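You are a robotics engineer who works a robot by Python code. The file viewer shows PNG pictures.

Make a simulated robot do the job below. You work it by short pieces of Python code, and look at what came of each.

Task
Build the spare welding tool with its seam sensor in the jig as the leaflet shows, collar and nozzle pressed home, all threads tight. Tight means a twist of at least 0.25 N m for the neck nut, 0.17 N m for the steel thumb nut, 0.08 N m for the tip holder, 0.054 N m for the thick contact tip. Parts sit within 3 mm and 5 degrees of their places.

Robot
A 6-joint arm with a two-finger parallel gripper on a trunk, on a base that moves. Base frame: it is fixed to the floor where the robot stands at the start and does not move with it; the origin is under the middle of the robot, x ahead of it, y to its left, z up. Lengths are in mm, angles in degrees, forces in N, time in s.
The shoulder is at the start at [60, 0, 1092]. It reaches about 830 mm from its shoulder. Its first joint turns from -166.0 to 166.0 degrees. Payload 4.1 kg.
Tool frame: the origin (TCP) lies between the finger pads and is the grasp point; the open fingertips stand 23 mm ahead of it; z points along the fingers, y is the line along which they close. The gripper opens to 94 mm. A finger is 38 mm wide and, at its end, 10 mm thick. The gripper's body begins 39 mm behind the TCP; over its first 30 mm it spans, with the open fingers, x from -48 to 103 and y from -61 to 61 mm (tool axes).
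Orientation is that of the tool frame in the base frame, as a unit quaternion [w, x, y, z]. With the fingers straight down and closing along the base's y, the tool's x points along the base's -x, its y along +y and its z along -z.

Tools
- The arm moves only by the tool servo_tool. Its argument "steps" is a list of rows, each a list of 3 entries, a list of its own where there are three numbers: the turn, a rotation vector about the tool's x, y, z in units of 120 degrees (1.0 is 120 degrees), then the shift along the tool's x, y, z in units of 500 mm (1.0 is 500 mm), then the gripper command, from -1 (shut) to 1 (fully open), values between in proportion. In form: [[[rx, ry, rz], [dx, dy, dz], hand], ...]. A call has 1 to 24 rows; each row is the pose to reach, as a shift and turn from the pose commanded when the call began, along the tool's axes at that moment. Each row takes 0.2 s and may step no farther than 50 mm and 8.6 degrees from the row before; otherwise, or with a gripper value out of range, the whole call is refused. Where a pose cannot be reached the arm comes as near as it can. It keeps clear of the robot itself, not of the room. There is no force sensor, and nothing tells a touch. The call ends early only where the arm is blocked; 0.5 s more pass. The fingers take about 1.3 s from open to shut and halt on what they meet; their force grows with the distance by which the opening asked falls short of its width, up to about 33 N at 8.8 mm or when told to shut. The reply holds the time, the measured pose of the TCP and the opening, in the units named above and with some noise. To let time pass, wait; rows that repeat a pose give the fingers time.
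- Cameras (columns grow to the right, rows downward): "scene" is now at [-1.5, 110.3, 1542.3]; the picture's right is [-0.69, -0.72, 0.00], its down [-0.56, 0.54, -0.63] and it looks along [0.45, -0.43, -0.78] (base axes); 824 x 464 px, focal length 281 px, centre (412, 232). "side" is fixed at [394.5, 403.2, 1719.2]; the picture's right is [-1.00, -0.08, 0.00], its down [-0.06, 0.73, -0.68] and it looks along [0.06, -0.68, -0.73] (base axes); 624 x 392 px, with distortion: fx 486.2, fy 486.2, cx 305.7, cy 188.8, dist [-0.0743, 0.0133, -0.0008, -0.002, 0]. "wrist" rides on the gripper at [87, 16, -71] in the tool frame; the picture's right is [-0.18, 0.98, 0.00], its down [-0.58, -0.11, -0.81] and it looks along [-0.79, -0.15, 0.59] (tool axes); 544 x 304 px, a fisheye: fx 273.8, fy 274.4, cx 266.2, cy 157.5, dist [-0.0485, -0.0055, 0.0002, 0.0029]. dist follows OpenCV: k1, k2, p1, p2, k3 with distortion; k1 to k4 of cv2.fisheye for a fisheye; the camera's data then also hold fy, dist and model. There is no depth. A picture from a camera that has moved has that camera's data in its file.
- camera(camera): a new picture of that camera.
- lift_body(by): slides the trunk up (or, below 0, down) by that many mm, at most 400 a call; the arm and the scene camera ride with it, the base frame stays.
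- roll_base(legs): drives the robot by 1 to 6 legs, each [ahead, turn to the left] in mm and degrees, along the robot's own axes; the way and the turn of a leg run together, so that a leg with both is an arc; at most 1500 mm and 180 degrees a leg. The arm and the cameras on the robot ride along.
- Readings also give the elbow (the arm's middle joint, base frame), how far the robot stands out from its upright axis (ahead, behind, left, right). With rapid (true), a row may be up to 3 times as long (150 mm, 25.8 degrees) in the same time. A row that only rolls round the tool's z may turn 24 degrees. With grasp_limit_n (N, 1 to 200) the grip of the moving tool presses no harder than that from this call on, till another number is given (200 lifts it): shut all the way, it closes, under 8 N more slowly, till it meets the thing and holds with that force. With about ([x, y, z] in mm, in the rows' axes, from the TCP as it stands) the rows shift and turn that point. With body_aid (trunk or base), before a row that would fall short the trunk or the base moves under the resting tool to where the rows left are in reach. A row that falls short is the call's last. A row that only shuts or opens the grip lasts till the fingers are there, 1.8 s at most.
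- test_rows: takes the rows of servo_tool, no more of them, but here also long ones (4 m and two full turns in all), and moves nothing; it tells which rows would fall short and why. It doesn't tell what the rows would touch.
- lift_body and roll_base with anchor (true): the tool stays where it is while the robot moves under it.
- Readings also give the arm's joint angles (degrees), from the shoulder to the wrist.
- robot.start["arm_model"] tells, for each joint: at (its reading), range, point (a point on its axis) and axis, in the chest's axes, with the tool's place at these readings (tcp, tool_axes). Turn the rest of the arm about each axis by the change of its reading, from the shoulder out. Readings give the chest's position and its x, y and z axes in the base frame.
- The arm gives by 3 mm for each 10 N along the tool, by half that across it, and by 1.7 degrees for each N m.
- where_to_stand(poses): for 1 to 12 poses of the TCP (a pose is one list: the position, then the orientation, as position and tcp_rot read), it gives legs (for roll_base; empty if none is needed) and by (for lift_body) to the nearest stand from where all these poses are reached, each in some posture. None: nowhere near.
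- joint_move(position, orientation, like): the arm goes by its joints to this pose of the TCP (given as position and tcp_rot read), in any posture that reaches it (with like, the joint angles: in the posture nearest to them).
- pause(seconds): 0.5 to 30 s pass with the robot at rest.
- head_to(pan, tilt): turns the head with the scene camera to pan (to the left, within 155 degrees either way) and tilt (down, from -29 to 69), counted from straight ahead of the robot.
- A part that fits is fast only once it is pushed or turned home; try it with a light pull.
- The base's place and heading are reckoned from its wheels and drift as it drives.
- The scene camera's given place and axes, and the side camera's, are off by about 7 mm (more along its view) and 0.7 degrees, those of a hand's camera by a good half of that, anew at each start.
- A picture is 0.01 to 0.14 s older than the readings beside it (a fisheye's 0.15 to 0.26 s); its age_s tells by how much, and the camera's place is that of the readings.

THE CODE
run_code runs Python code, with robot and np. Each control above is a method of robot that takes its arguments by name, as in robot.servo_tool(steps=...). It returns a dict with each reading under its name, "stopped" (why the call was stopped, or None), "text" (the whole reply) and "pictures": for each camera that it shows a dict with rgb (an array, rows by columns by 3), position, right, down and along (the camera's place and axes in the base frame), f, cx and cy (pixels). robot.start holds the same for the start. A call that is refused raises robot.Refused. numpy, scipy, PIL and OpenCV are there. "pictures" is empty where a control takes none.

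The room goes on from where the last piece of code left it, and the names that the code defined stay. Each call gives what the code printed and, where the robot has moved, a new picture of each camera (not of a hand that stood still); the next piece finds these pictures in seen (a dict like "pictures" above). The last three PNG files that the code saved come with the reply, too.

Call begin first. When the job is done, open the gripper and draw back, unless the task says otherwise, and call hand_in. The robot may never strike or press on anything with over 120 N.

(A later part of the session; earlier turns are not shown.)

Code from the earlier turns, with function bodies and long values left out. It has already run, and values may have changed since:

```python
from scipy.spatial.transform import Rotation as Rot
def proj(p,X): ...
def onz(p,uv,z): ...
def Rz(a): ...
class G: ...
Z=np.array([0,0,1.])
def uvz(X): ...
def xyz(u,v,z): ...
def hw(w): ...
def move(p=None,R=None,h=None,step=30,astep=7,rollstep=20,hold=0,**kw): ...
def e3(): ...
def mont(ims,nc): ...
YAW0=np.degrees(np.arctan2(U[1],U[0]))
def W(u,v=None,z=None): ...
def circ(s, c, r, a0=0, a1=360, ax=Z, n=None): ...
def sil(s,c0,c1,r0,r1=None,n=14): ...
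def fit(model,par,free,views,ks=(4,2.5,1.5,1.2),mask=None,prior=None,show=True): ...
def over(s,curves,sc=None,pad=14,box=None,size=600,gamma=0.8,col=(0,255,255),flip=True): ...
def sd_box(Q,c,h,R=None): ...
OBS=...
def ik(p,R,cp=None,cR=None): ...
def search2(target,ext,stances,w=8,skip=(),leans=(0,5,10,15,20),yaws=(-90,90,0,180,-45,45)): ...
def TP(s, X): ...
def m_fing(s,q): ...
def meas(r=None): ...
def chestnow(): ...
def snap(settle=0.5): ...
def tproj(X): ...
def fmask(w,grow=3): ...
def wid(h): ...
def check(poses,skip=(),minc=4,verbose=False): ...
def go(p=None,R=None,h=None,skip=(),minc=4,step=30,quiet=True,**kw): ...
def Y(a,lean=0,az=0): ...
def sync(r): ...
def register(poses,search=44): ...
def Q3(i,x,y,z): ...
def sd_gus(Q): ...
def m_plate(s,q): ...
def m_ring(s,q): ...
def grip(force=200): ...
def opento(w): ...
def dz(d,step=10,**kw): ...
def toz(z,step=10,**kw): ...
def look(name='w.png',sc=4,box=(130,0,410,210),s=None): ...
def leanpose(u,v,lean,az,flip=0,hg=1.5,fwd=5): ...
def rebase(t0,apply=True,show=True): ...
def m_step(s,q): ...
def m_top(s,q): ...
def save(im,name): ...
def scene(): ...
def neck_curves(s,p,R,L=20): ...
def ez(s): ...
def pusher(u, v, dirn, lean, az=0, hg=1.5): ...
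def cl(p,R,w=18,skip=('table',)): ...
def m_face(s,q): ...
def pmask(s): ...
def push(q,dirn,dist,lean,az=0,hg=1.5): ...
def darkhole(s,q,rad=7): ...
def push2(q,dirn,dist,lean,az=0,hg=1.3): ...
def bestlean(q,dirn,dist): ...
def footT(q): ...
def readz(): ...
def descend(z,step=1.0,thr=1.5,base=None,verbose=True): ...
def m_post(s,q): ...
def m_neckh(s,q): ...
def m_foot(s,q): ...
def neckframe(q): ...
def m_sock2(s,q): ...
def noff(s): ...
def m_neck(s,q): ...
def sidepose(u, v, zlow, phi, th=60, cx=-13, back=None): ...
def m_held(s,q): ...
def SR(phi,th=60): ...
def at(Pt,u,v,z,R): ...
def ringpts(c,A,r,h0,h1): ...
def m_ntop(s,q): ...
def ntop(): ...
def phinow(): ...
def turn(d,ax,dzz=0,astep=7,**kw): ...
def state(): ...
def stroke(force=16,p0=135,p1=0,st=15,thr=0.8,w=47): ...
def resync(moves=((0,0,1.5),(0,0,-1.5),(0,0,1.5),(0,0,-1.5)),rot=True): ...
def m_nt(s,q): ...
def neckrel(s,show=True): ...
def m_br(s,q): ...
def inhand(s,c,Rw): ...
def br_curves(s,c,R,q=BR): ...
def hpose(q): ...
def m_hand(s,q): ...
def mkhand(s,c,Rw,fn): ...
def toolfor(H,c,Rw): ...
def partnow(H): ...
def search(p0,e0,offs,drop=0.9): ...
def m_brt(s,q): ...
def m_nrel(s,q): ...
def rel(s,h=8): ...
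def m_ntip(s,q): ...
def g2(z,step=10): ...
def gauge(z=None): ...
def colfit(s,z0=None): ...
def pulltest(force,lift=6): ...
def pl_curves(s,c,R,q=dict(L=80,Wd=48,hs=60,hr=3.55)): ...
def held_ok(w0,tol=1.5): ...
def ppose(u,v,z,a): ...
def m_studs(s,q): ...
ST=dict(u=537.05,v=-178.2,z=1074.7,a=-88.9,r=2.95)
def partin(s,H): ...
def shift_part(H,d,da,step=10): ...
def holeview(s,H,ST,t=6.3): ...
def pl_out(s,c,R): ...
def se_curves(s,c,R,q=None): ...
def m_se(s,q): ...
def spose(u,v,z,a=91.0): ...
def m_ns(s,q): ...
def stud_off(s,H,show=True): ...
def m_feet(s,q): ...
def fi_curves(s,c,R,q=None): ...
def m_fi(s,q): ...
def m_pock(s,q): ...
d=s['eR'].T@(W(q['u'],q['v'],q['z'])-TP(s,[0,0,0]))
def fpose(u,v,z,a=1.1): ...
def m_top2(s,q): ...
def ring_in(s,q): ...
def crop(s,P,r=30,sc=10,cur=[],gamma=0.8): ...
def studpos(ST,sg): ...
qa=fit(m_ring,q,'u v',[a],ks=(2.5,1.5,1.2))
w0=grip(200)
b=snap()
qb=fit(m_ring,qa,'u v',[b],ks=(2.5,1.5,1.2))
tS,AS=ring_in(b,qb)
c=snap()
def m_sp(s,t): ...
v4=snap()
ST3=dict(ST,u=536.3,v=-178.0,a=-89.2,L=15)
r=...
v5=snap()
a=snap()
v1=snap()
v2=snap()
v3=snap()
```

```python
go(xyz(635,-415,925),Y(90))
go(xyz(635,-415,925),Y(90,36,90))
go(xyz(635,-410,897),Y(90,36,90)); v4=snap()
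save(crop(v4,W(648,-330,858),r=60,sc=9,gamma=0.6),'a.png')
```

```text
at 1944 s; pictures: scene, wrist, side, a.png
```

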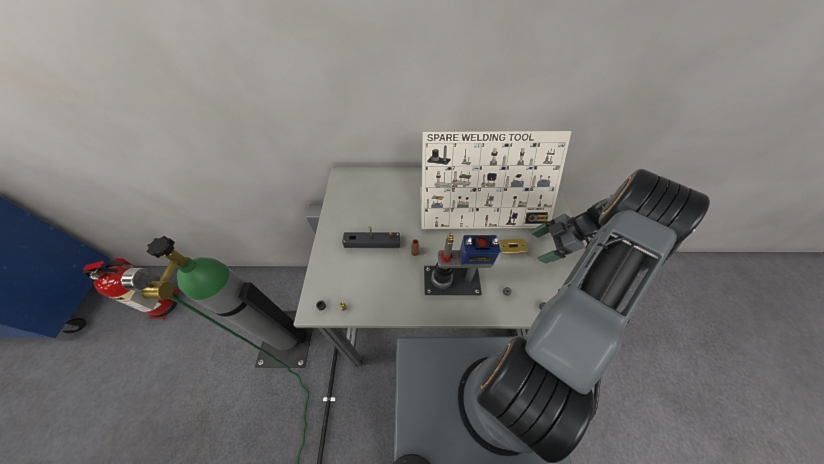

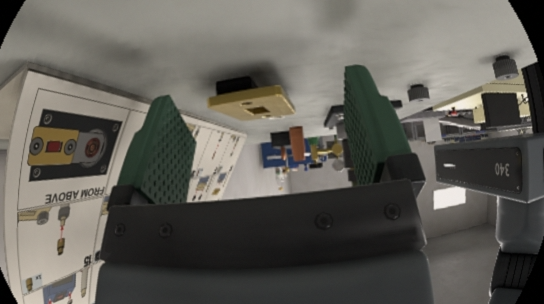

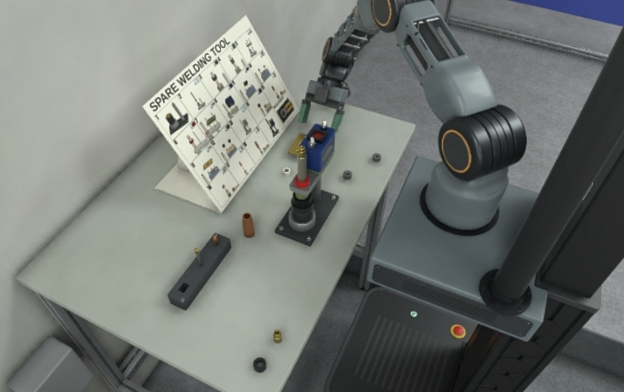

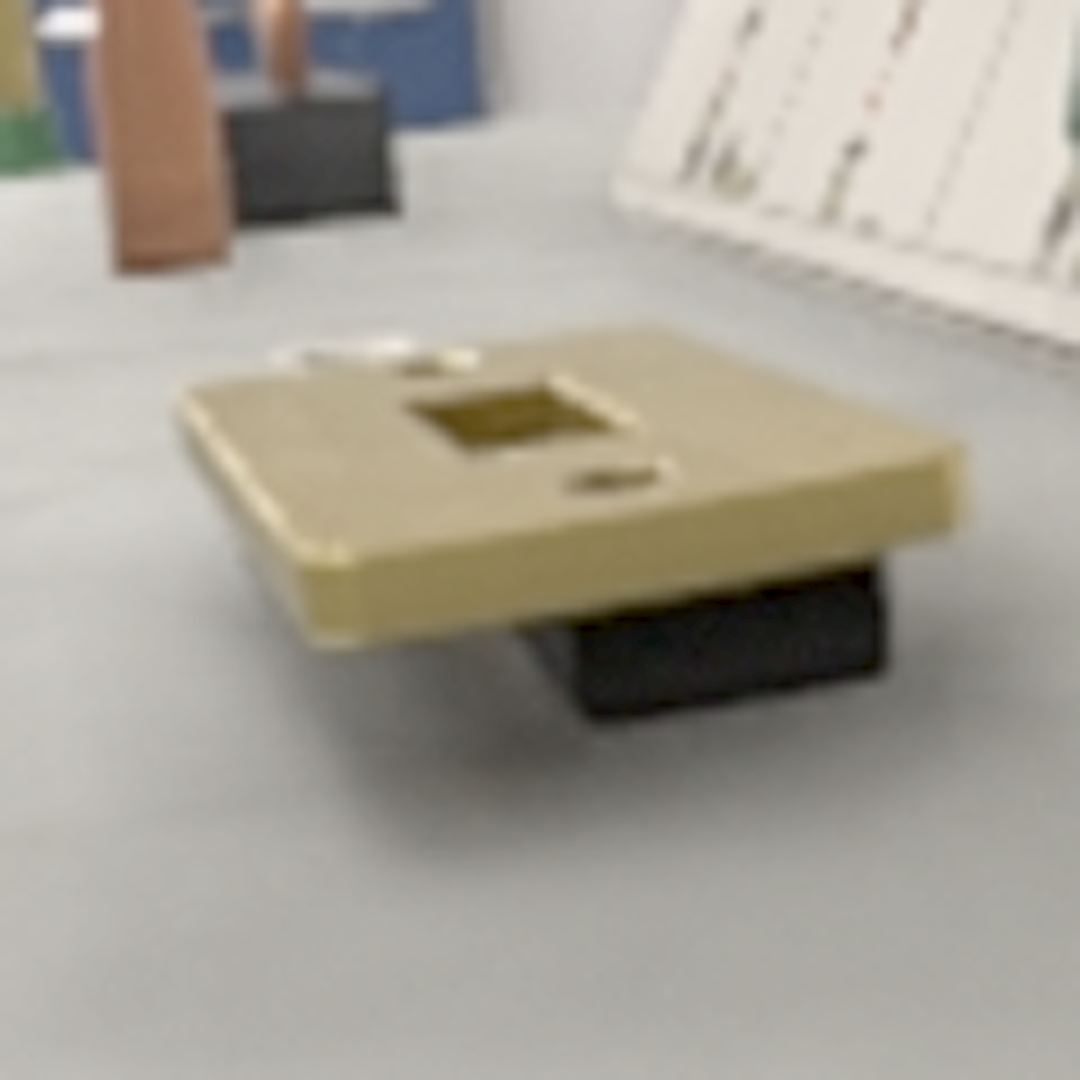

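```python
# hole centres by hand
def px_from_crop(s,P,r,sc,xy):
    px=proj(s,P)[0]; B=np.r_[px-r,px+r].astype(int); x0,y0=max(B[0],0),max(B[1],0); x1,y1=min(B[2],544),min(B[3],304)
    return np.array([x1-(xy[0]+0.5)/sc-0.5,y1-(xy[1]+0.5)/sc-0.5])
P0=W(648,-330,858)
for z in (862,866,868,870):
    hs=[[uvz(onz(s,px_from_crop(s,P0,70,5,xy),z)) for xy in xs] for s,xs in ((v2,((290,135),(420,484))),(v3,((990-700,147),(1124-700,456))))]
    print(z,np.round(hs,1).tolist(),[round(np.linalg.norm(h[0]-h[1]),1) for h in hs])
```

```text
862 [[[647.9, -294.0, 862.0], [651.9, -355.6, 862.0]], [[647.9, -292.3, 862.0], [652.2, -354.3, 862.0]]] [61.7, 62.2]
866 [[[647.1, -297.8, 866.0], [651.0, -357.7, 866.0]], [[647.0, -297.8, 866.0], [651.2, -357.8, 866.0]]] [60.0, 60.1]
868 [[[646.7, -299.7, 868.0], [650.6, -358.7, 868.0]], [[646.5, -300.6, 868.0], [650.6, -359.5, 868.0]]] [59.2, 59.0]
870 [[[646.4, -301.6, 870.0], [650.2, -359.8, 870.0]], [[646.0, -303.3, 870.0], [650.1, -361.2, 870.0]]] [58.4, 58.0]
at 1944 s; pictures: none, as the robot has not moved
```

```python
YP=fit(m_plate,dict(u=649.1,v=-327.8,z=866,a=93.9,L=80,Wd=48,hs=60,hr=3.7),'u v a L Wd',[v1,v2,v3],ks=(2.5,1.5,1.2))
go(xyz(635,-415,925),Y(90,36,90)); go(xyz(635,-415,925),Y(90))
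Ry=Y(YP['a']); pY=xyz(YP['u'],YP['v'],880)
print(cl(pY,Ry,64,skip=('table','yellow')))
go(pY+Z*45,Ry,h=hw(64)); resync(); go(pY+Z*18,Ry,skip=('yellow',)); a=snap()
YQ=fit(m_plate,YP,'u v a',[a],ks=(2.5,1.5,1.2))
save(mont([crop(s,W(648,-330,858),r=70,sc=4,cur=m_plate(s,q)) for s,q in ((v2,YP),(v3,YP),(a,YQ))],3),'a.png')
```

```text
u=648.85(0.03) v=-327.67(0.04) a=94.09(0.07) L=80.01(0.10) Wd=48.32(0.08) | n 251/264 med 0.24 px
[(27.1, 'stand', 'hand'), (30.9, 'leaflet', 'hand'), (40.7, 'gusset', 'hand')]
resync [0.99 0.79 0.13] [-0.17 -0.31  0.21] sd [0.3  0.4  0.54]
u=649.00(0.05) v=-327.79(0.04) a=93.98(0.11) | n 87/88 med 0.20 px
at 1953 s; pictures: scene, wrist, side, a.png
```

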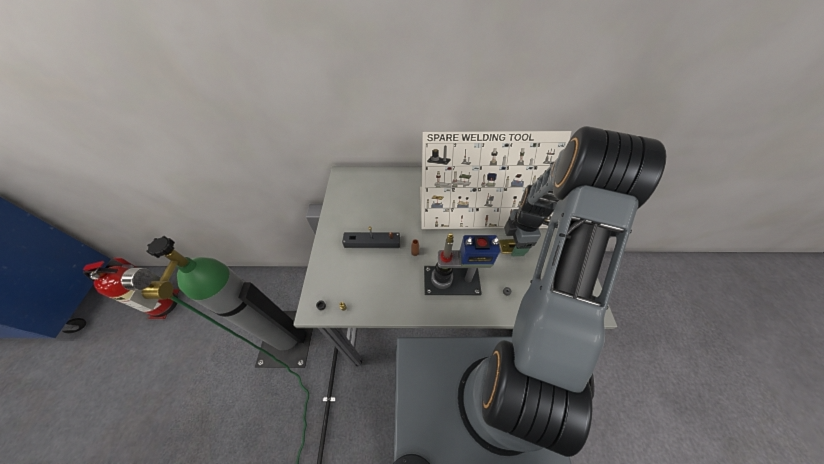

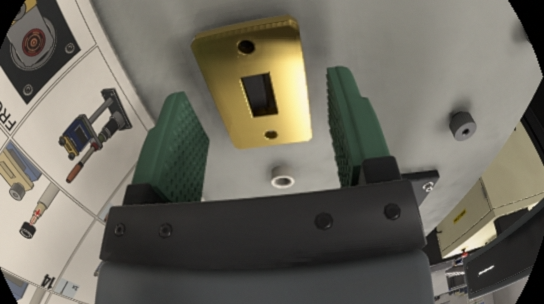

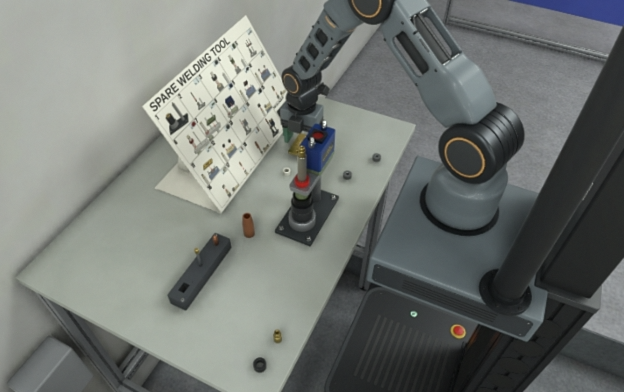

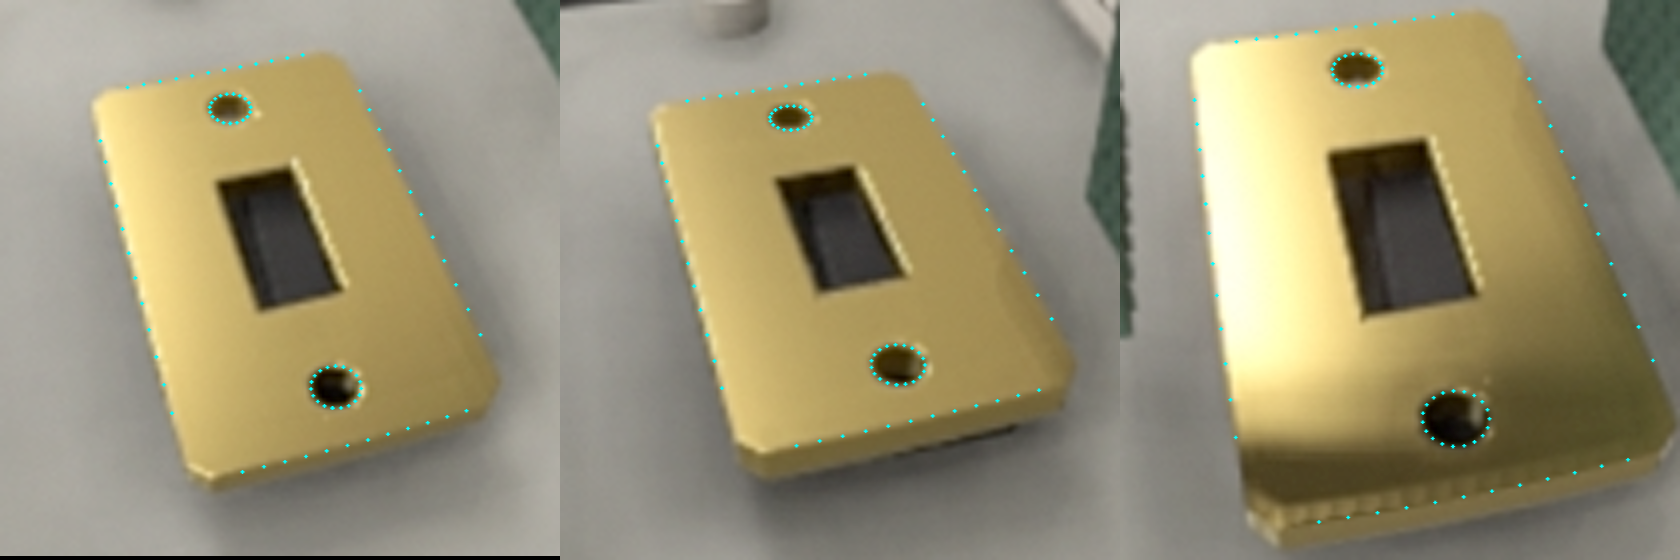

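```python
move(xyz(649.2,-327.8,879),Y(94),quiet=True,step=6); print(state())
w0=grip(200)
b=snap(); YB=fit(m_plate,dict(YQ,L=80,Wd=48),'u v a',[b],ks=(2.5,1.5,1.2))
ypf=lambda s,c,R: pl_curves(s,c,R,dict(L=80,Wd=48,hs=60,hr=3.7))
HY=mkhand(b,W(YB['u'],YB['v'],866),Rz(YAW0+YB['a']),ypf); print(hpose(HY)[0])
dz(6,step=2); c=snap(); held_ok(w0)
dz(24,step=6); d=snap(); held_ok(w0)
HY2=fit(m_hand,HY,'x y z rx ry rz',[d],ks=(2.5,1.5,1.2),prior=dict(z=0.5,rx=0.5,ry=0.5))
save(mont([over(s,m_hand(s,HY),size=600) for s in (b,c,d)],3),'a.png')
```

```text
Traceback (most recent call last):
  File "code211", line 1, in <module>
    move(xyz(649.2,-327.8,879),Y(94),quiet=True,step=6); print(state())
                               ~^^^^
  File "code40", line 40, in Y
    def Y(a,lean=0,az=0): return Rl(YAW0+a,lean,YAW0+az)
                                 ~~^^^^^^^^^^^^^^^^^^^^^
  File "code24", line 4, in Rl
    return Rz(az)@Ry(-lean)@Rz(-az)@Rt(yaw)
                  ~~^^^^^^^
TypeError: 'numpy.ndarray' object is not callable
at 1953 s; pictures: none, as the robot has not moved
```

```python
Rold=Ry.copy()
def Ry(a): return Rot.from_euler('y',a,degrees=True).as_matrix()
print(np.abs(Y(YP['a'])-Rold).max(), np.abs(Y(90,36,90)-v4['cR']).max())
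assert np.abs(Y(90,36,90)-v4['cR']).max()<1e-6
move(xyz(649.2,-327.8,879),Y(94),quiet=True,step=6); print(state())
w0=grip(200)
b=snap(); YB=fit(m_plate,dict(YQ,L=80,Wd=48),'u v a',[b],ks=(2.5,1.5,1.2))
ypf=lambda s,c,R: pl_curves(s,c,R,dict(L=80,Wd=48,hs=60,hr=3.7))
HY=mkhand(b,W(YB['u'],YB['v'],866),Rz(YAW0+YB['a']),ypf); print(hpose(HY)[0])
dz(6,step=2); c=snap(); held_ok(w0)
dz(24,step=6); d=snap(); held_ok(w0)
HY2=fit(m_hand,HY,'x y z rx ry rz',[d],ks=(2.5,1.5,1.2),prior=dict(z=0.5,rx=0.5,ry=0.5))
save(mont([over(s,m_hand(s,HY),size=600) for s in (b,c,d)],3),'a.png')
```

```text
0.0 4.6629367034256575e-15
(array([-0.53, -0.22,  0.11]), array([-0.21,  0.21, -0.32]))
grip width 47.5 err [-0.3  -0.67  0.55]
u=648.88(0.09) v=-327.04(0.05) a=93.66(0.16) | n 61/88 med 0.41 px
[-1.03 -0.07 13.13]
x=0.19(0.66) y=0.32(0.19) z=11.49(0.77) rx=0.12(0.32) ry=0.28(0.51) rz=-0.53(0.16) | n 59/88 med 0.16 px
at 1960 s; pictures: scene, wrist, side, a.png
```

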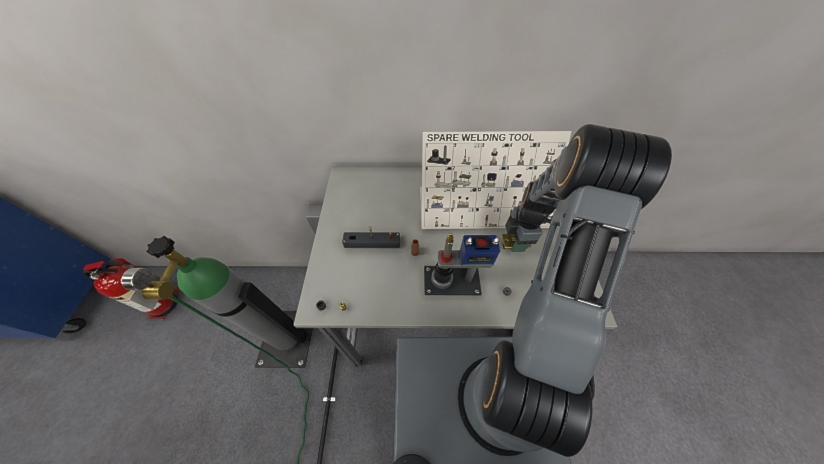

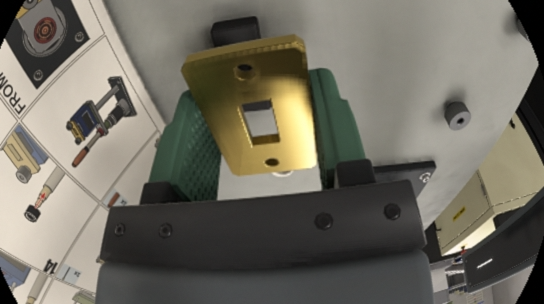

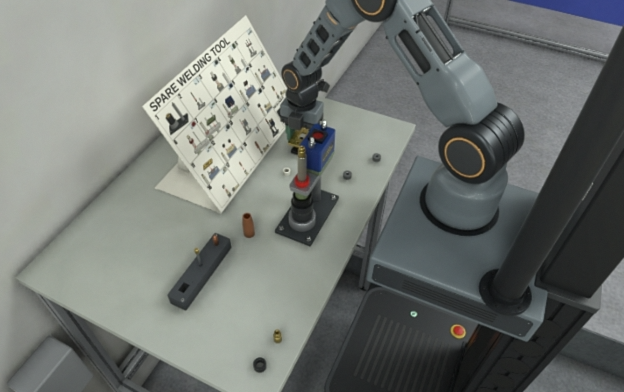

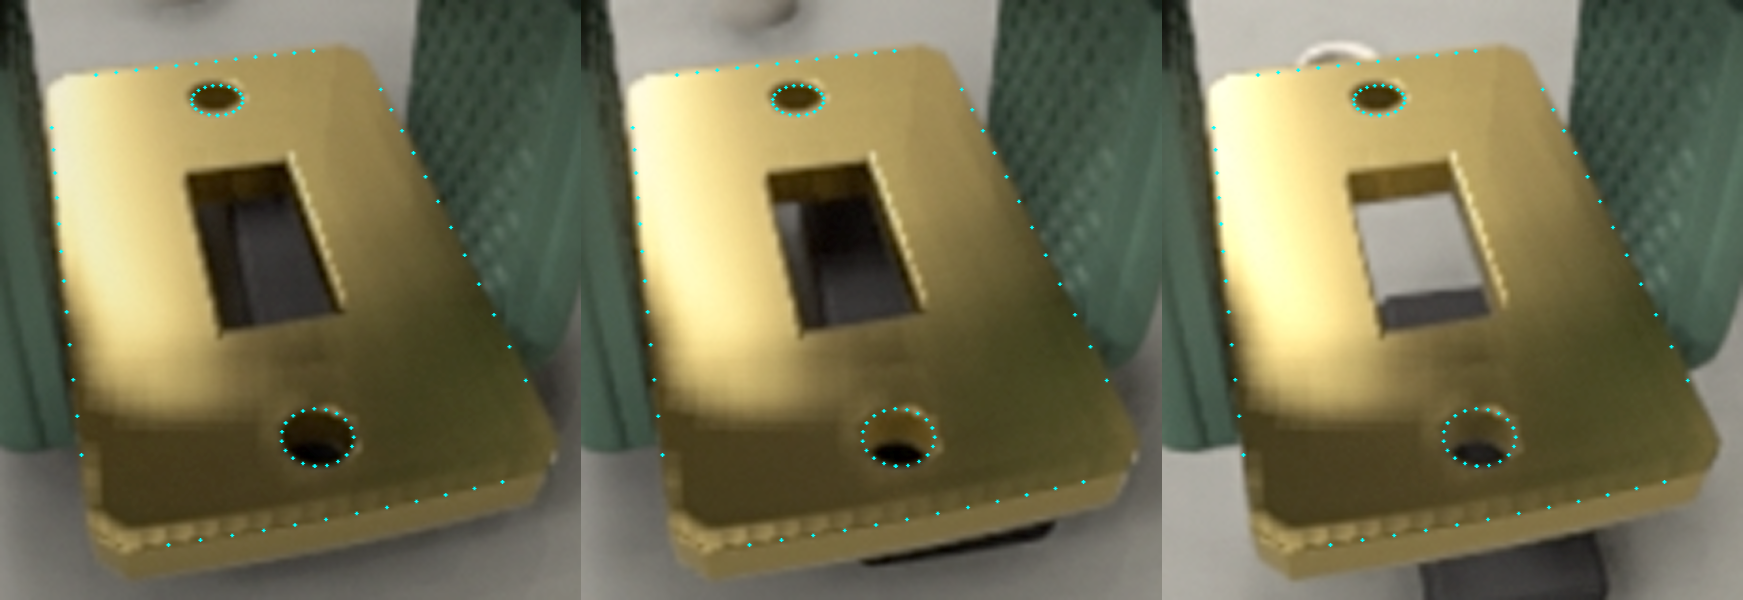

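```python
HY3=fit(m_hand,dict(HY2,z=12.2,x=-0.3,rx=0,ry=0),'x y rz',[b,c,d],ks=(2.5,1.5,1.2))
t,Rp=hpose(HY3)
G.held=np.array([t+Rp@np.array([x,y,z]) for x in(-40,-20,0,20,40) for y in(-24,0,24) for z in (0,-6)])
OBS['riser']=lambda Q: sd_box(Q,np.array([650,-328,855]),np.array([16,36,5])); OBS.pop('yellow',None)
go(G.p+xyz(-30,0,60)); held_ok(w0)
go(xyz(600,-330,1140),step=20); held_ok(w0)
SC=dict(ST,u=536.25,v=-178.1,a=-89.3,L=10)
p,R=toolfor(HY3,W(SC['u'],SC['v'],1125),Rz(YAW0+SC['a']+180)); go(p,R,step=20); held_ok(w0)
p,R=toolfor(HY3,W(SC['u'],SC['v'],1105),Rz(YAW0+SC['a']+180)); go(p,R,step=10); resync(); v1=snap()
HY4=fit(m_hand,HY3,'x y rz',[v1],ks=(2.5,1.5,1.2))
save(over(v1,m_hand(v1,HY4)+m_studs(v1,SC),size=1000),'a.png')
```

```text
x=-0.40(0.02) y=0.28(0.04) rz=-0.37(0.07) | n 182/264 med 0.22 px
resync [0.86 0.37 0.98] [ 0.12  0.11 -0.21] sd [0.49 0.42 0.52]
x=-0.40(0.04) y=0.23(0.06) rz=-0.45(0.11) | n 61/88 med 0.17 px
at 1971 s; pictures: scene, wrist, side, a.png
```

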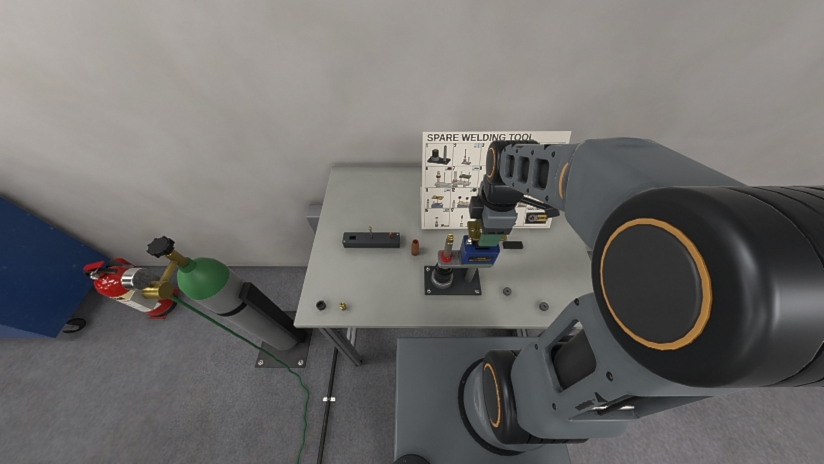

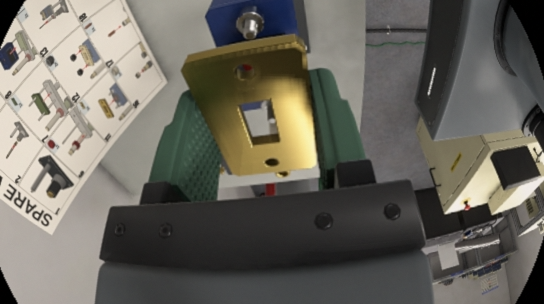

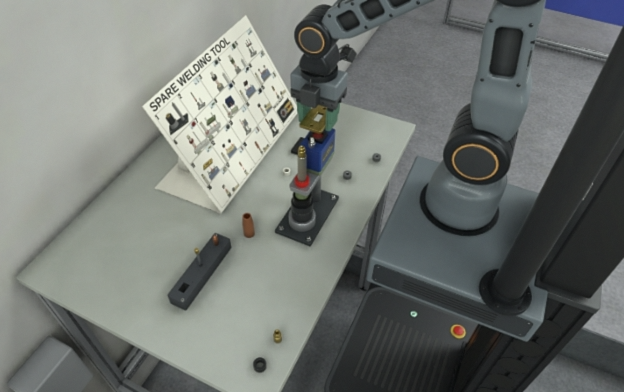

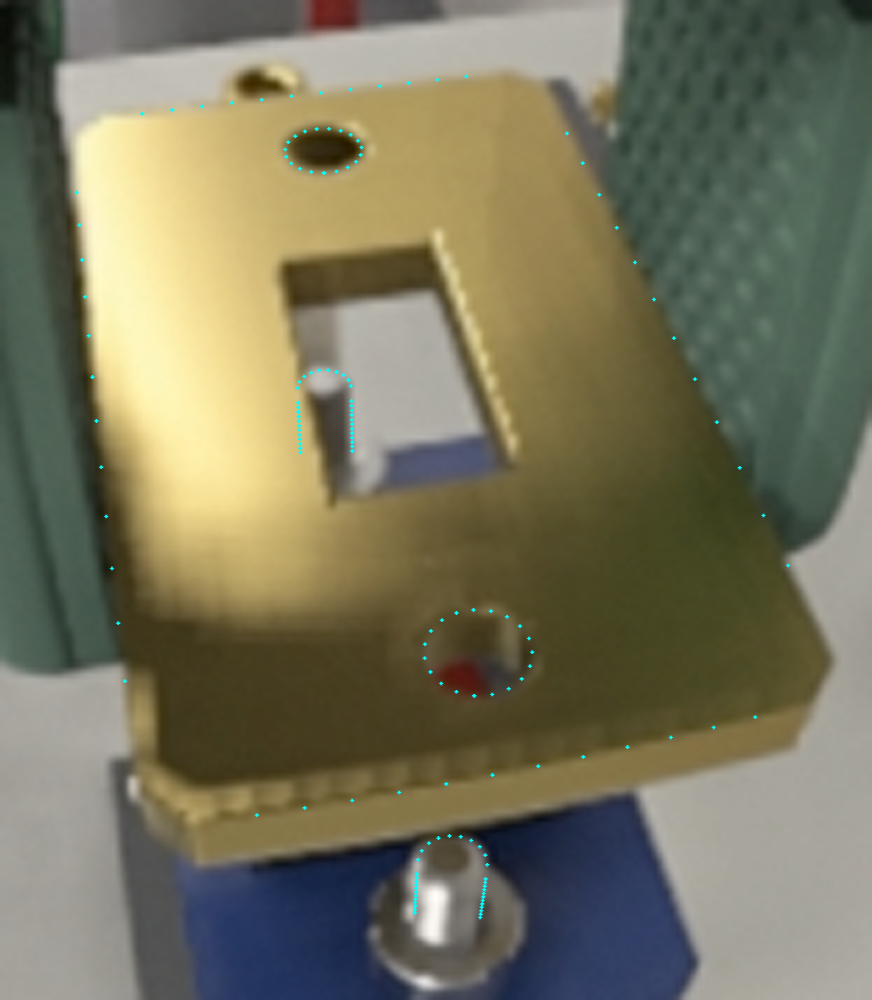

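```python
HY=HY4
p,R=toolfor(HY,W(SC['u'],SC['v'],1085),Rz(YAW0+SC['a']+180)); move(p,R,quiet=True,step=5); v2=snap(); print(partin(v2,HY))
tz=hpose(HY)[0][2]
r=descend(1076+tz,step=1.5,thr=1.3); v3=snap(); print(partin(v3,HY))
save(holeview(v3,HY,SC),'a.png')
```

```text
(array([ 535.47, -178.9 , 1085.1 ]), 90.60016392294652)
free [(1095.7, -1.7), (1094.2, -1.2), (1092.7, -1.2), (1091.2, -0.7), (1089.7, -0.1), (1088.2, 0.2)] lat [-0.49 -1.21]
(array([ 535.88, -178.91, 1076.25]), 90.56608163267363)
at 1980 s; pictures: scene, wrist, side, a.png
```

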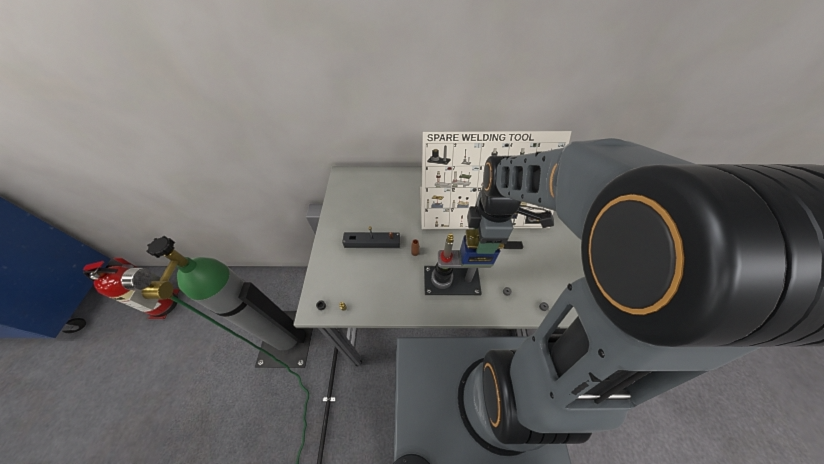

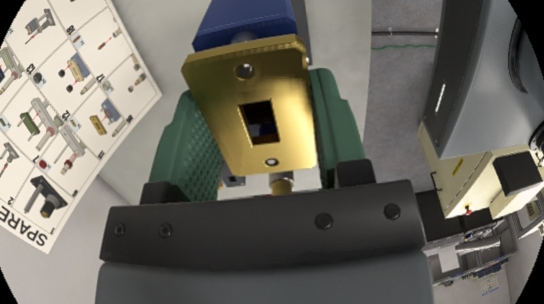

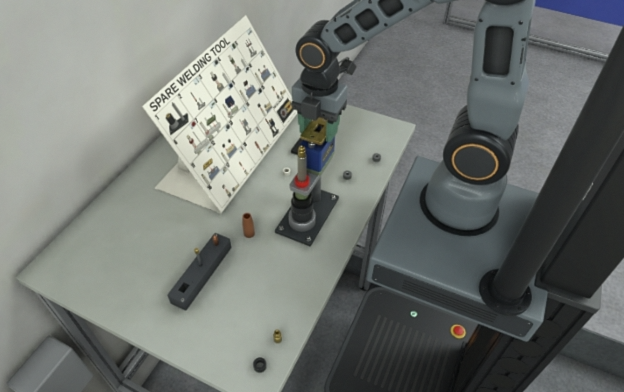

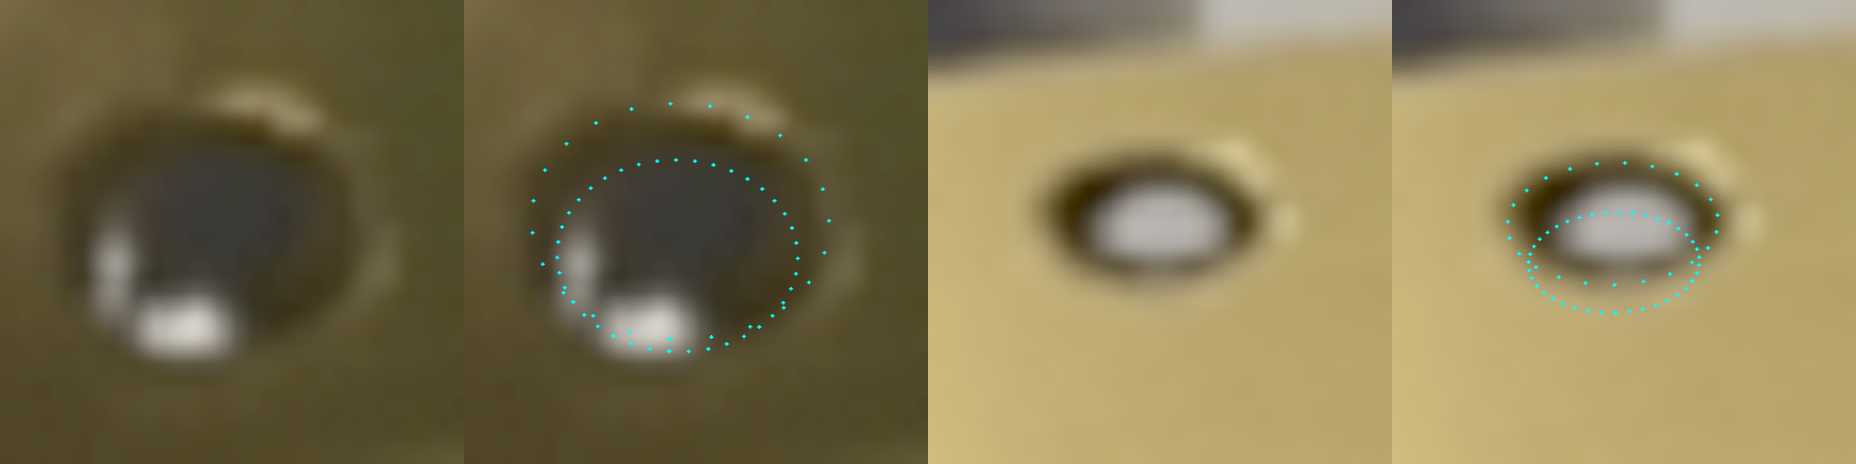

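```python
move(G.p+xyz(0,0.4,-1.5),quiet=True)
r=descend(1076,step=1.0,thr=1.5,base=0); v4=snap(); print(r,partin(v4,HY),G.last['width'])
if r and r<1082:
    toz(r-0.3); opento(62); G.held=None
    a=snap(); dz(25,step=8); b=snap(); dz(25,step=8); c=snap()
    YJ=fit(m_plate,dict(u=536.3,v=-178.1,z=1067.5,a=90.7,L=80,Wd=48,hs=60,hr=3.7),'u v z a',[a,b,c])
    save(mont([over(s,m_plate(s,YJ)+m_studs(s,dict(SC,L=6)),size=600) for s in (a,b,c)],3),'a.png')
```

```text
contact [(1082.7, -0.5), (1081.7, -0.1), (1080.7, -0.1), (1079.7, 0.6), (1078.7, 1.6)] lat [-0.01  0.04] -> z 1080.3
1080.2890997281374 (array([ 536.24, -177.68, 1067.56]), 90.60963330329244) 47.5
u=536.39(0.04) v=-177.52(0.08) z=1068.05(0.11) a=90.26(0.09) | n 199/264 med 0.37 px
at 1994 s; pictures: scene, wrist, side, a.png
```

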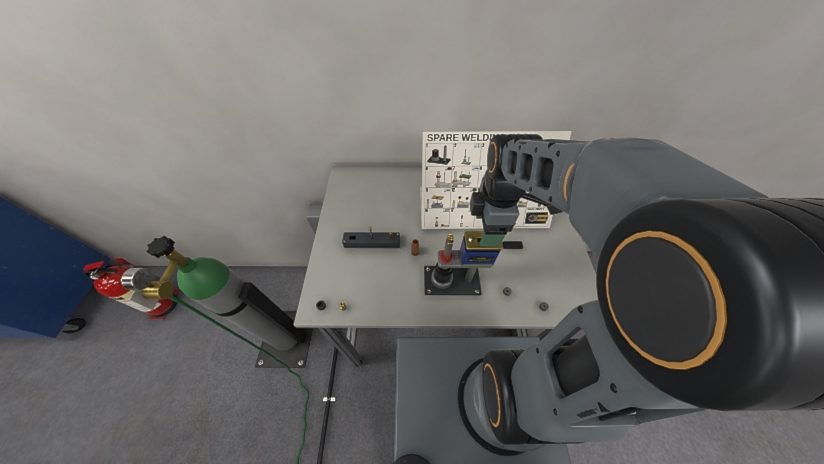

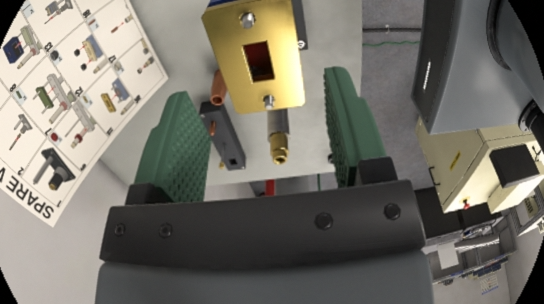

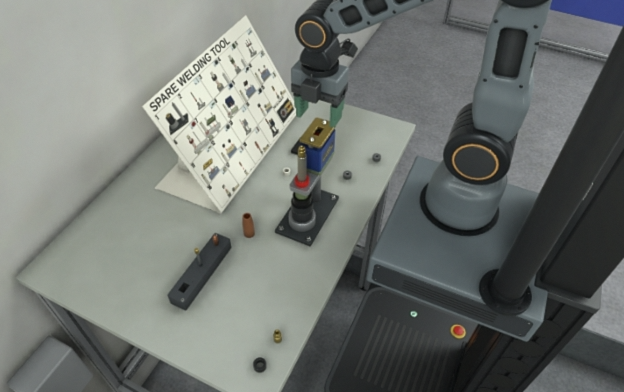

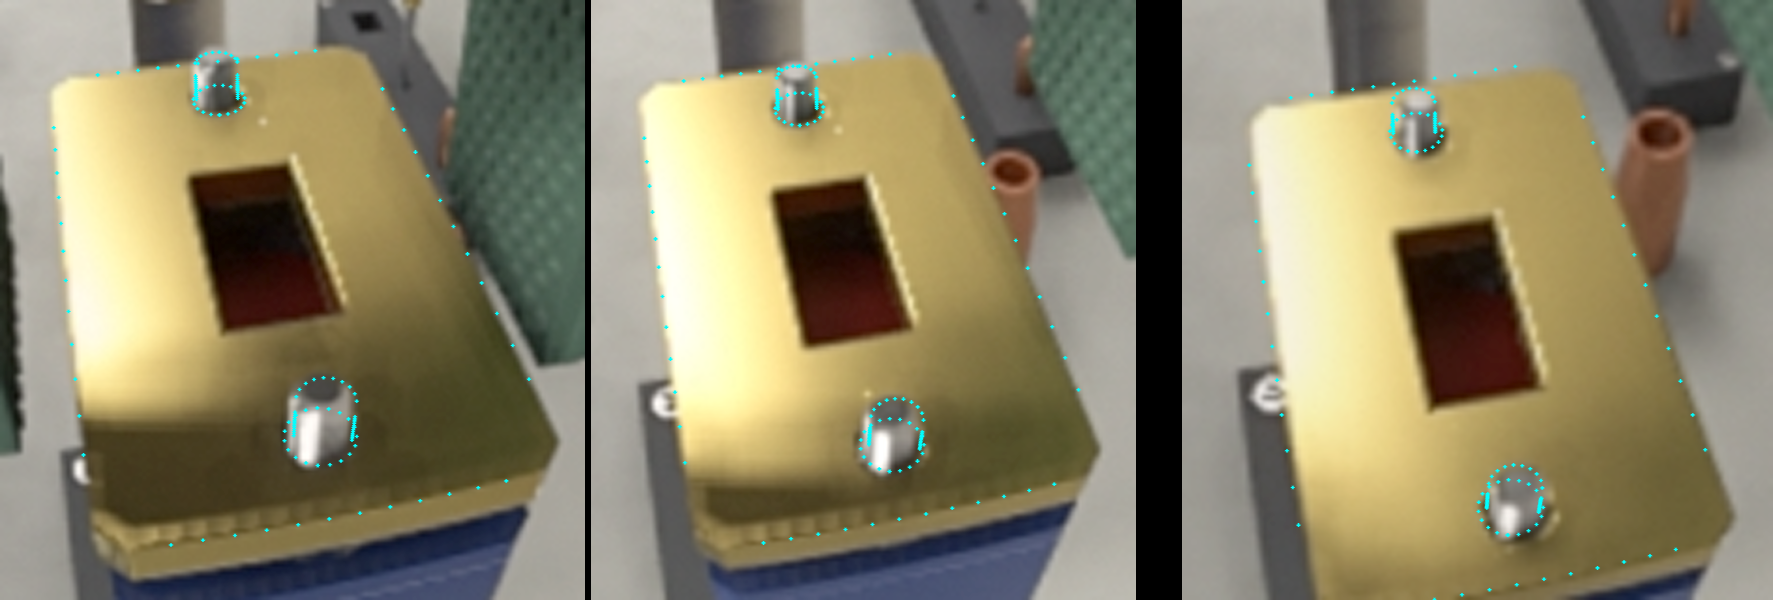

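```python
OBS['yel']=lambda Q: sd_box(Q,np.array([536.4,-178,1060]),np.array([24,40,8]))
go(xyz(537,-178,1145),Y(90),h=hw(44))
go(xyz(502,-296,1145),Y(90))
print(cl(xyz(502,-288,877),Y(90),40))
go(xyz(502,-296,935),Y(90)); resync(); v1=snap()
go(xyz(502,-296,905),Y(90)); v2=snap()
go(xyz(502,-345,900),Y(90)); v3=snap()
save(mont([crop(s,W(502,-288,858),r=30,sc=10) for s in (v1,v2,v3)],3),'a.png')
```

```text
[(8.9, 'tn1', 'hand'), (31.1, 'stack', 'wrist'), (31.5, 'yel', 'forearm')]
resync [-1.25 -0.59  0.44] [-0.17  0.25  0.24] sd [0.63 0.65 0.11]
at 2006 s; pictures: scene, wrist, side, a.png
```

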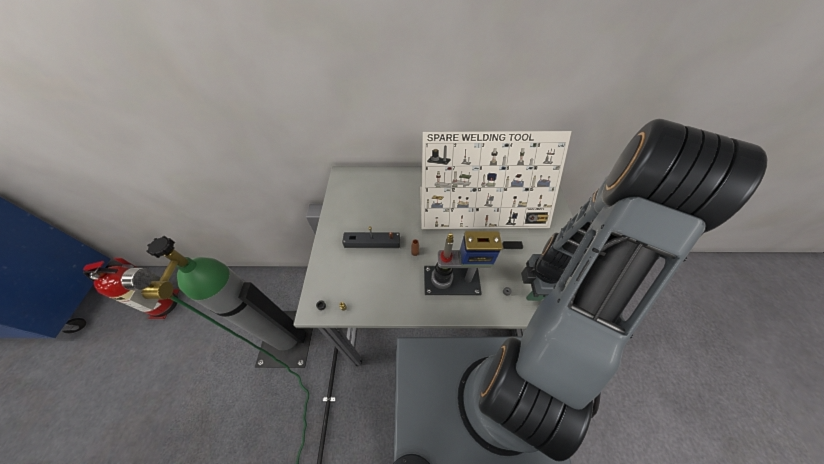

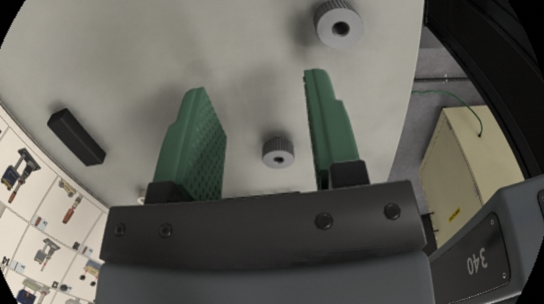

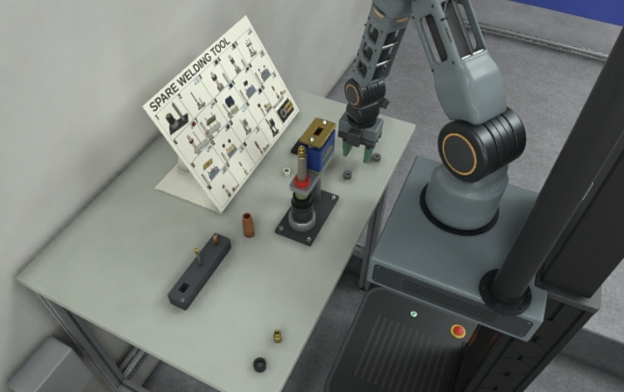

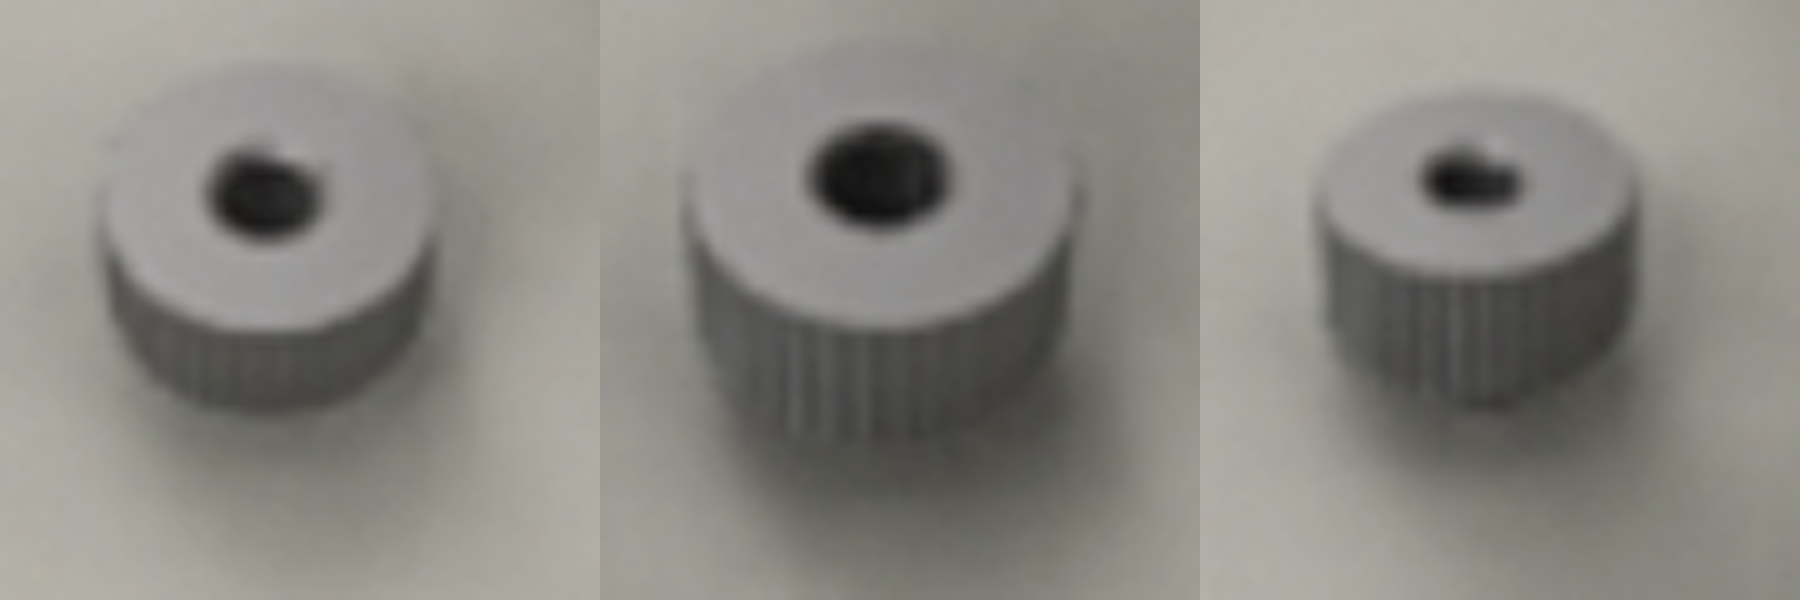

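```python
def m_tn(s,q):
    c=W(q['u'],q['v'],q['z']); b=W(q['u'],q['v'],q['z']-q['h'])
    out=[circ(s,c,q['r']-q.get('ch',0),-75,75),circ(s,b,q['r'],-60,60)]+sil(s,b+Z*q['h']*.15,c-Z*q['h']*.15,q['r'],n=8)
    out.append(circ(s,c,q['ri'],n=24))
    return out
for s,xy in ((v1,(265,195)),(v2,(880-600,175)),(v3,(1473-1200,178))):
    print([uvz(onz(s,px_from_crop(s,W(502,-288,858),30,10,xy),z)).round(1) for z in (864,866,868)])
TN=dict(u=501.5,v=-286.5,z=866,h=12,r=11,ri=3.7)
TN=fit(m_tn,TN,'u v',[v1,v2,v3],ks=(6,4,2.5))
TN=fit(m_tn,TN,'u v z r h ri',[v1,v2,v3],ks=(2.5,1.5,1.2))
save(mont([crop(s,W(502,-288,858),r=30,sc=10,cur=m_tn(s,TN)) for s in (v1,v2,v3)],3),'a.png')
```

```text
[array([ 501.3, -284. ,  864. ]), array([ 501. , -285.4,  866. ]), array([ 500.8, -286.8,  868. ])]
[array([ 502. , -284.4,  864. ]), array([ 501.6, -286.2,  866. ]), array([ 501.3, -287.9,  868. ])]
[array([ 501.8, -283.3,  864. ]), array([ 501.4, -286.1,  866. ]), array([ 501.1, -288.9,  868. ])]
u=501.60(0.03) v=-285.56(0.06) | n 216/219 med 0.64 px
u=501.56(0.05) v=-284.83(0.21) z=865.02(0.18) r=10.75(0.06) h=10.57(0.15) ri=3.44(0.07) | n 205/219 med 0.42 px
at 2006 s; pictures: a.png
```

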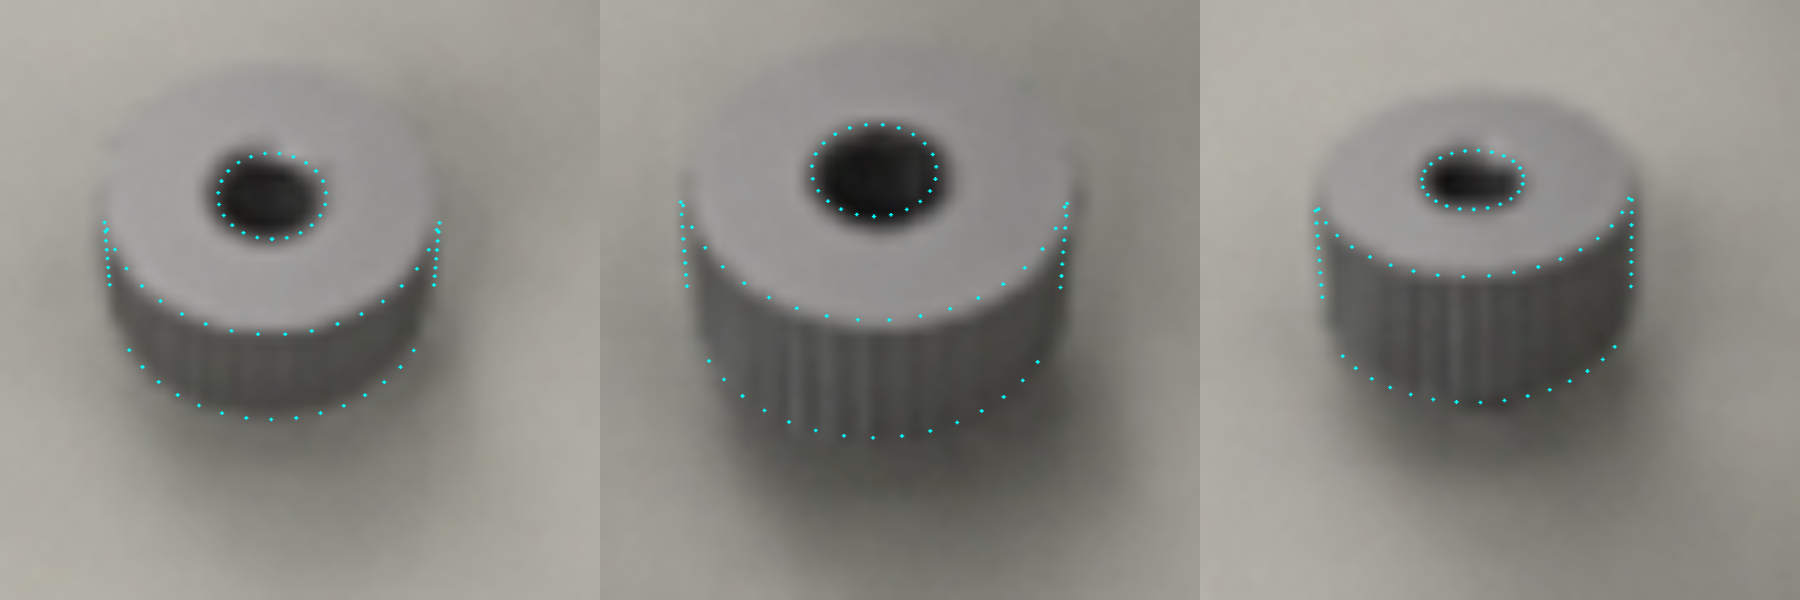

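```python
TN=fit(m_tn,dict(TN,z=866,r=11,h=11,ri=3.6),'u v',[v1,v2,v3],ks=(2.5,1.5))
print(cl(xyz(TN['u'],TN['v'],878),Y(0),34),cl(xyz(TN['u'],TN['v'],878),Y(45),34))
go(xyz(TN['u'],TN['v'],905),Y(90),h=hw(34))
go(xyz(TN['u'],TN['v'],905),Y(0))
resync()
go(xyz(TN['u'],TN['v'],878),Y(0),skip=('tn1',),step=8); a=snap(); qa=fit(m_tn,TN,'u v',[a],ks=(2.5,1.5)); print(ring_in(a,qa)[0])
w=grip(10); b=snap(); qb=fit(m_tn,qa,'u v',[b],ks=(2.5,1.5)); print(ring_in(b,qb)[0])
opento(34); move(R=Y(90),quiet=True); c=snap(); qc=fit(m_tn,qb,'u v',[c],ks=(2.5,1.5)); print(ring_in(c,qc)[0])
w0=grip(200); d=snap(); qd=fit(m_tn,qc,'u v',[d],ks=(2.5,1.5)); print(ring_in(d,qd)[0])
save(mont([crop(s,W(q['u'],q['v'],860),r=32,sc=7,cur=m_tn(s,q)) for s,q in ((a,qa),(b,qb),(c,qc),(d,qd))],4),'a.png')
```

```text
u=501.60(0.04) v=-285.66(0.06) | n 208/219 med 0.48 px
[(3.7, 'tn1', 'hand'), (8.2, 'brj', 'hand'), (9.1, 'stack', 'hand')] [(4.0, 'tn1', 'hand'), (25.6, 'stack', 'hand'), (26.0, 'brj', 'hand')]
Traceback (most recent call last):
  File "code218", line 4, in <module>
    go(xyz(TN['u'],TN['v'],905),Y(0))
    ~~^^^^^^^^^^^^^^^^^^^^^^^^^^^^^^^
  File "code40", line 38, in go
    if c[0]<minc: raise RuntimeError('path check: %s'%(c,))
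                  ^^^^^^^^^^^^^^^^^^^^^^^^^^^^^^^^^^^^^^^^^
RuntimeError: path check: (0.0, 'brj', 'hand', array([ 501.6 , -285.66,  905.  ]))
at 2007 s; pictures: scene, wrist, side
```

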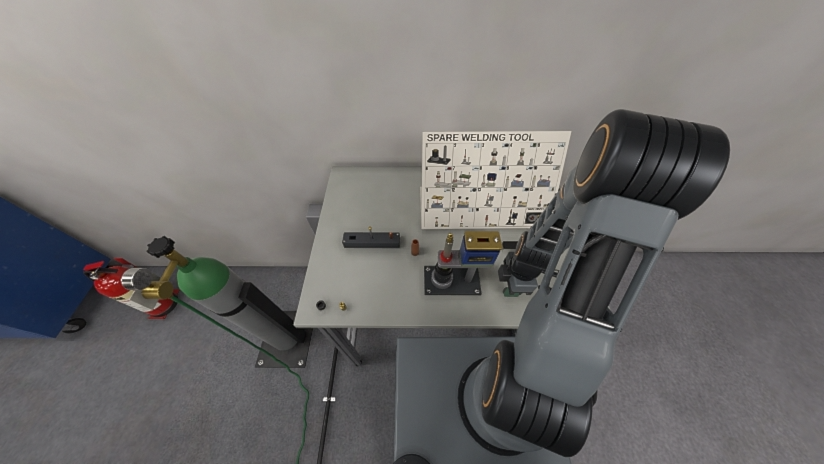

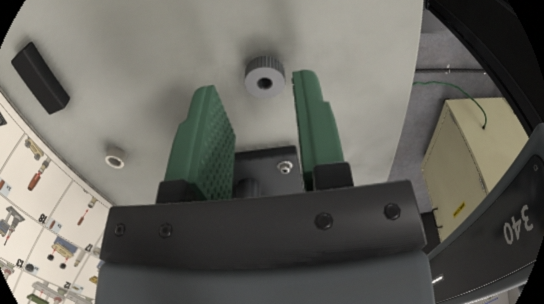

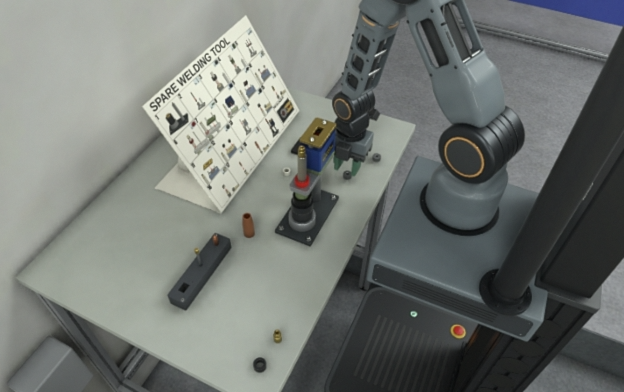

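```python
for a_ in (50,90,130):
    print(a_,[cl(xyz(TN['u'],TN['v'],z),Y(a_),34,skip=('table','tn1'))[0] for z in (878,905)])
resync()
go(xyz(TN['u'],TN['v'],878),Y(90),skip=('tn1',),step=8); go(R=Y(50),skip=('tn1',),minc=3)
a=snap(); qa=fit(m_tn,TN,'u v',[a],ks=(2.5,1.5)); print(ring_in(a,qa)[0])
w=grip(10); b=snap(); qb=fit(m_tn,qa,'u v',[b],ks=(2.5,1.5)); print(ring_in(b,qb)[0])
opento(34); go(R=Y(130),skip=('tn1',),minc=3); c=snap(); qc=fit(m_tn,qb,'u v',[c],ks=(2.5,1.5)); print(ring_in(c,qc)[0])
w0=grip(200); d=snap(); qd=fit(m_tn,qc,'u v',[d],ks=(2.5,1.5)); print(ring_in(d,qd)[0])
save(mont([crop(s,W(q['u'],q['v'],860),r=32,sc=7,cur=m_tn(s,q)) for s,q in ((a,qa),(b,qb),(c,qc),(d,qd))],4),'a.png')
```

```text
50 [(29.0, 'stack', 'wrist'), (11.3, 'brj', 'hand')]
90 [(29.0, 'stack', 'wrist'), (19.1, 'brj', 'hand')]
130 [(6.2, 'brj', 'hand'), (0.1, 'brj', 'hand')]
resync [ 1.61 -0.26 -0.09] [ 0.07 -0.25 -0.29] sd [0.44 1.32 0.27]
u=500.89(0.10) v=-284.85(0.07) | n 66/73 med 0.49 px
[-0.44  0.46 11.23]
grip width 21.1 err [-0.2   0.56 -1.55]
u=500.51(0.11) v=-284.72(0.09) | n 36/73 med 0.31 px
[-0.21  0.86 11.07]
u=501.84(0.06) v=-286.13(0.05) | n 66/73 med 0.28 px
[ 0.5  -0.23 11.57]
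grip width 20.6 err [ 0.28 -0.75 -0.95]
u=501.10(0.07) v=-286.55(0.07) | n 41/73 med 0.25 px
[ 0.38  0.62 11.57]
at 2020 s; pictures: scene, wrist, side, a.png
```

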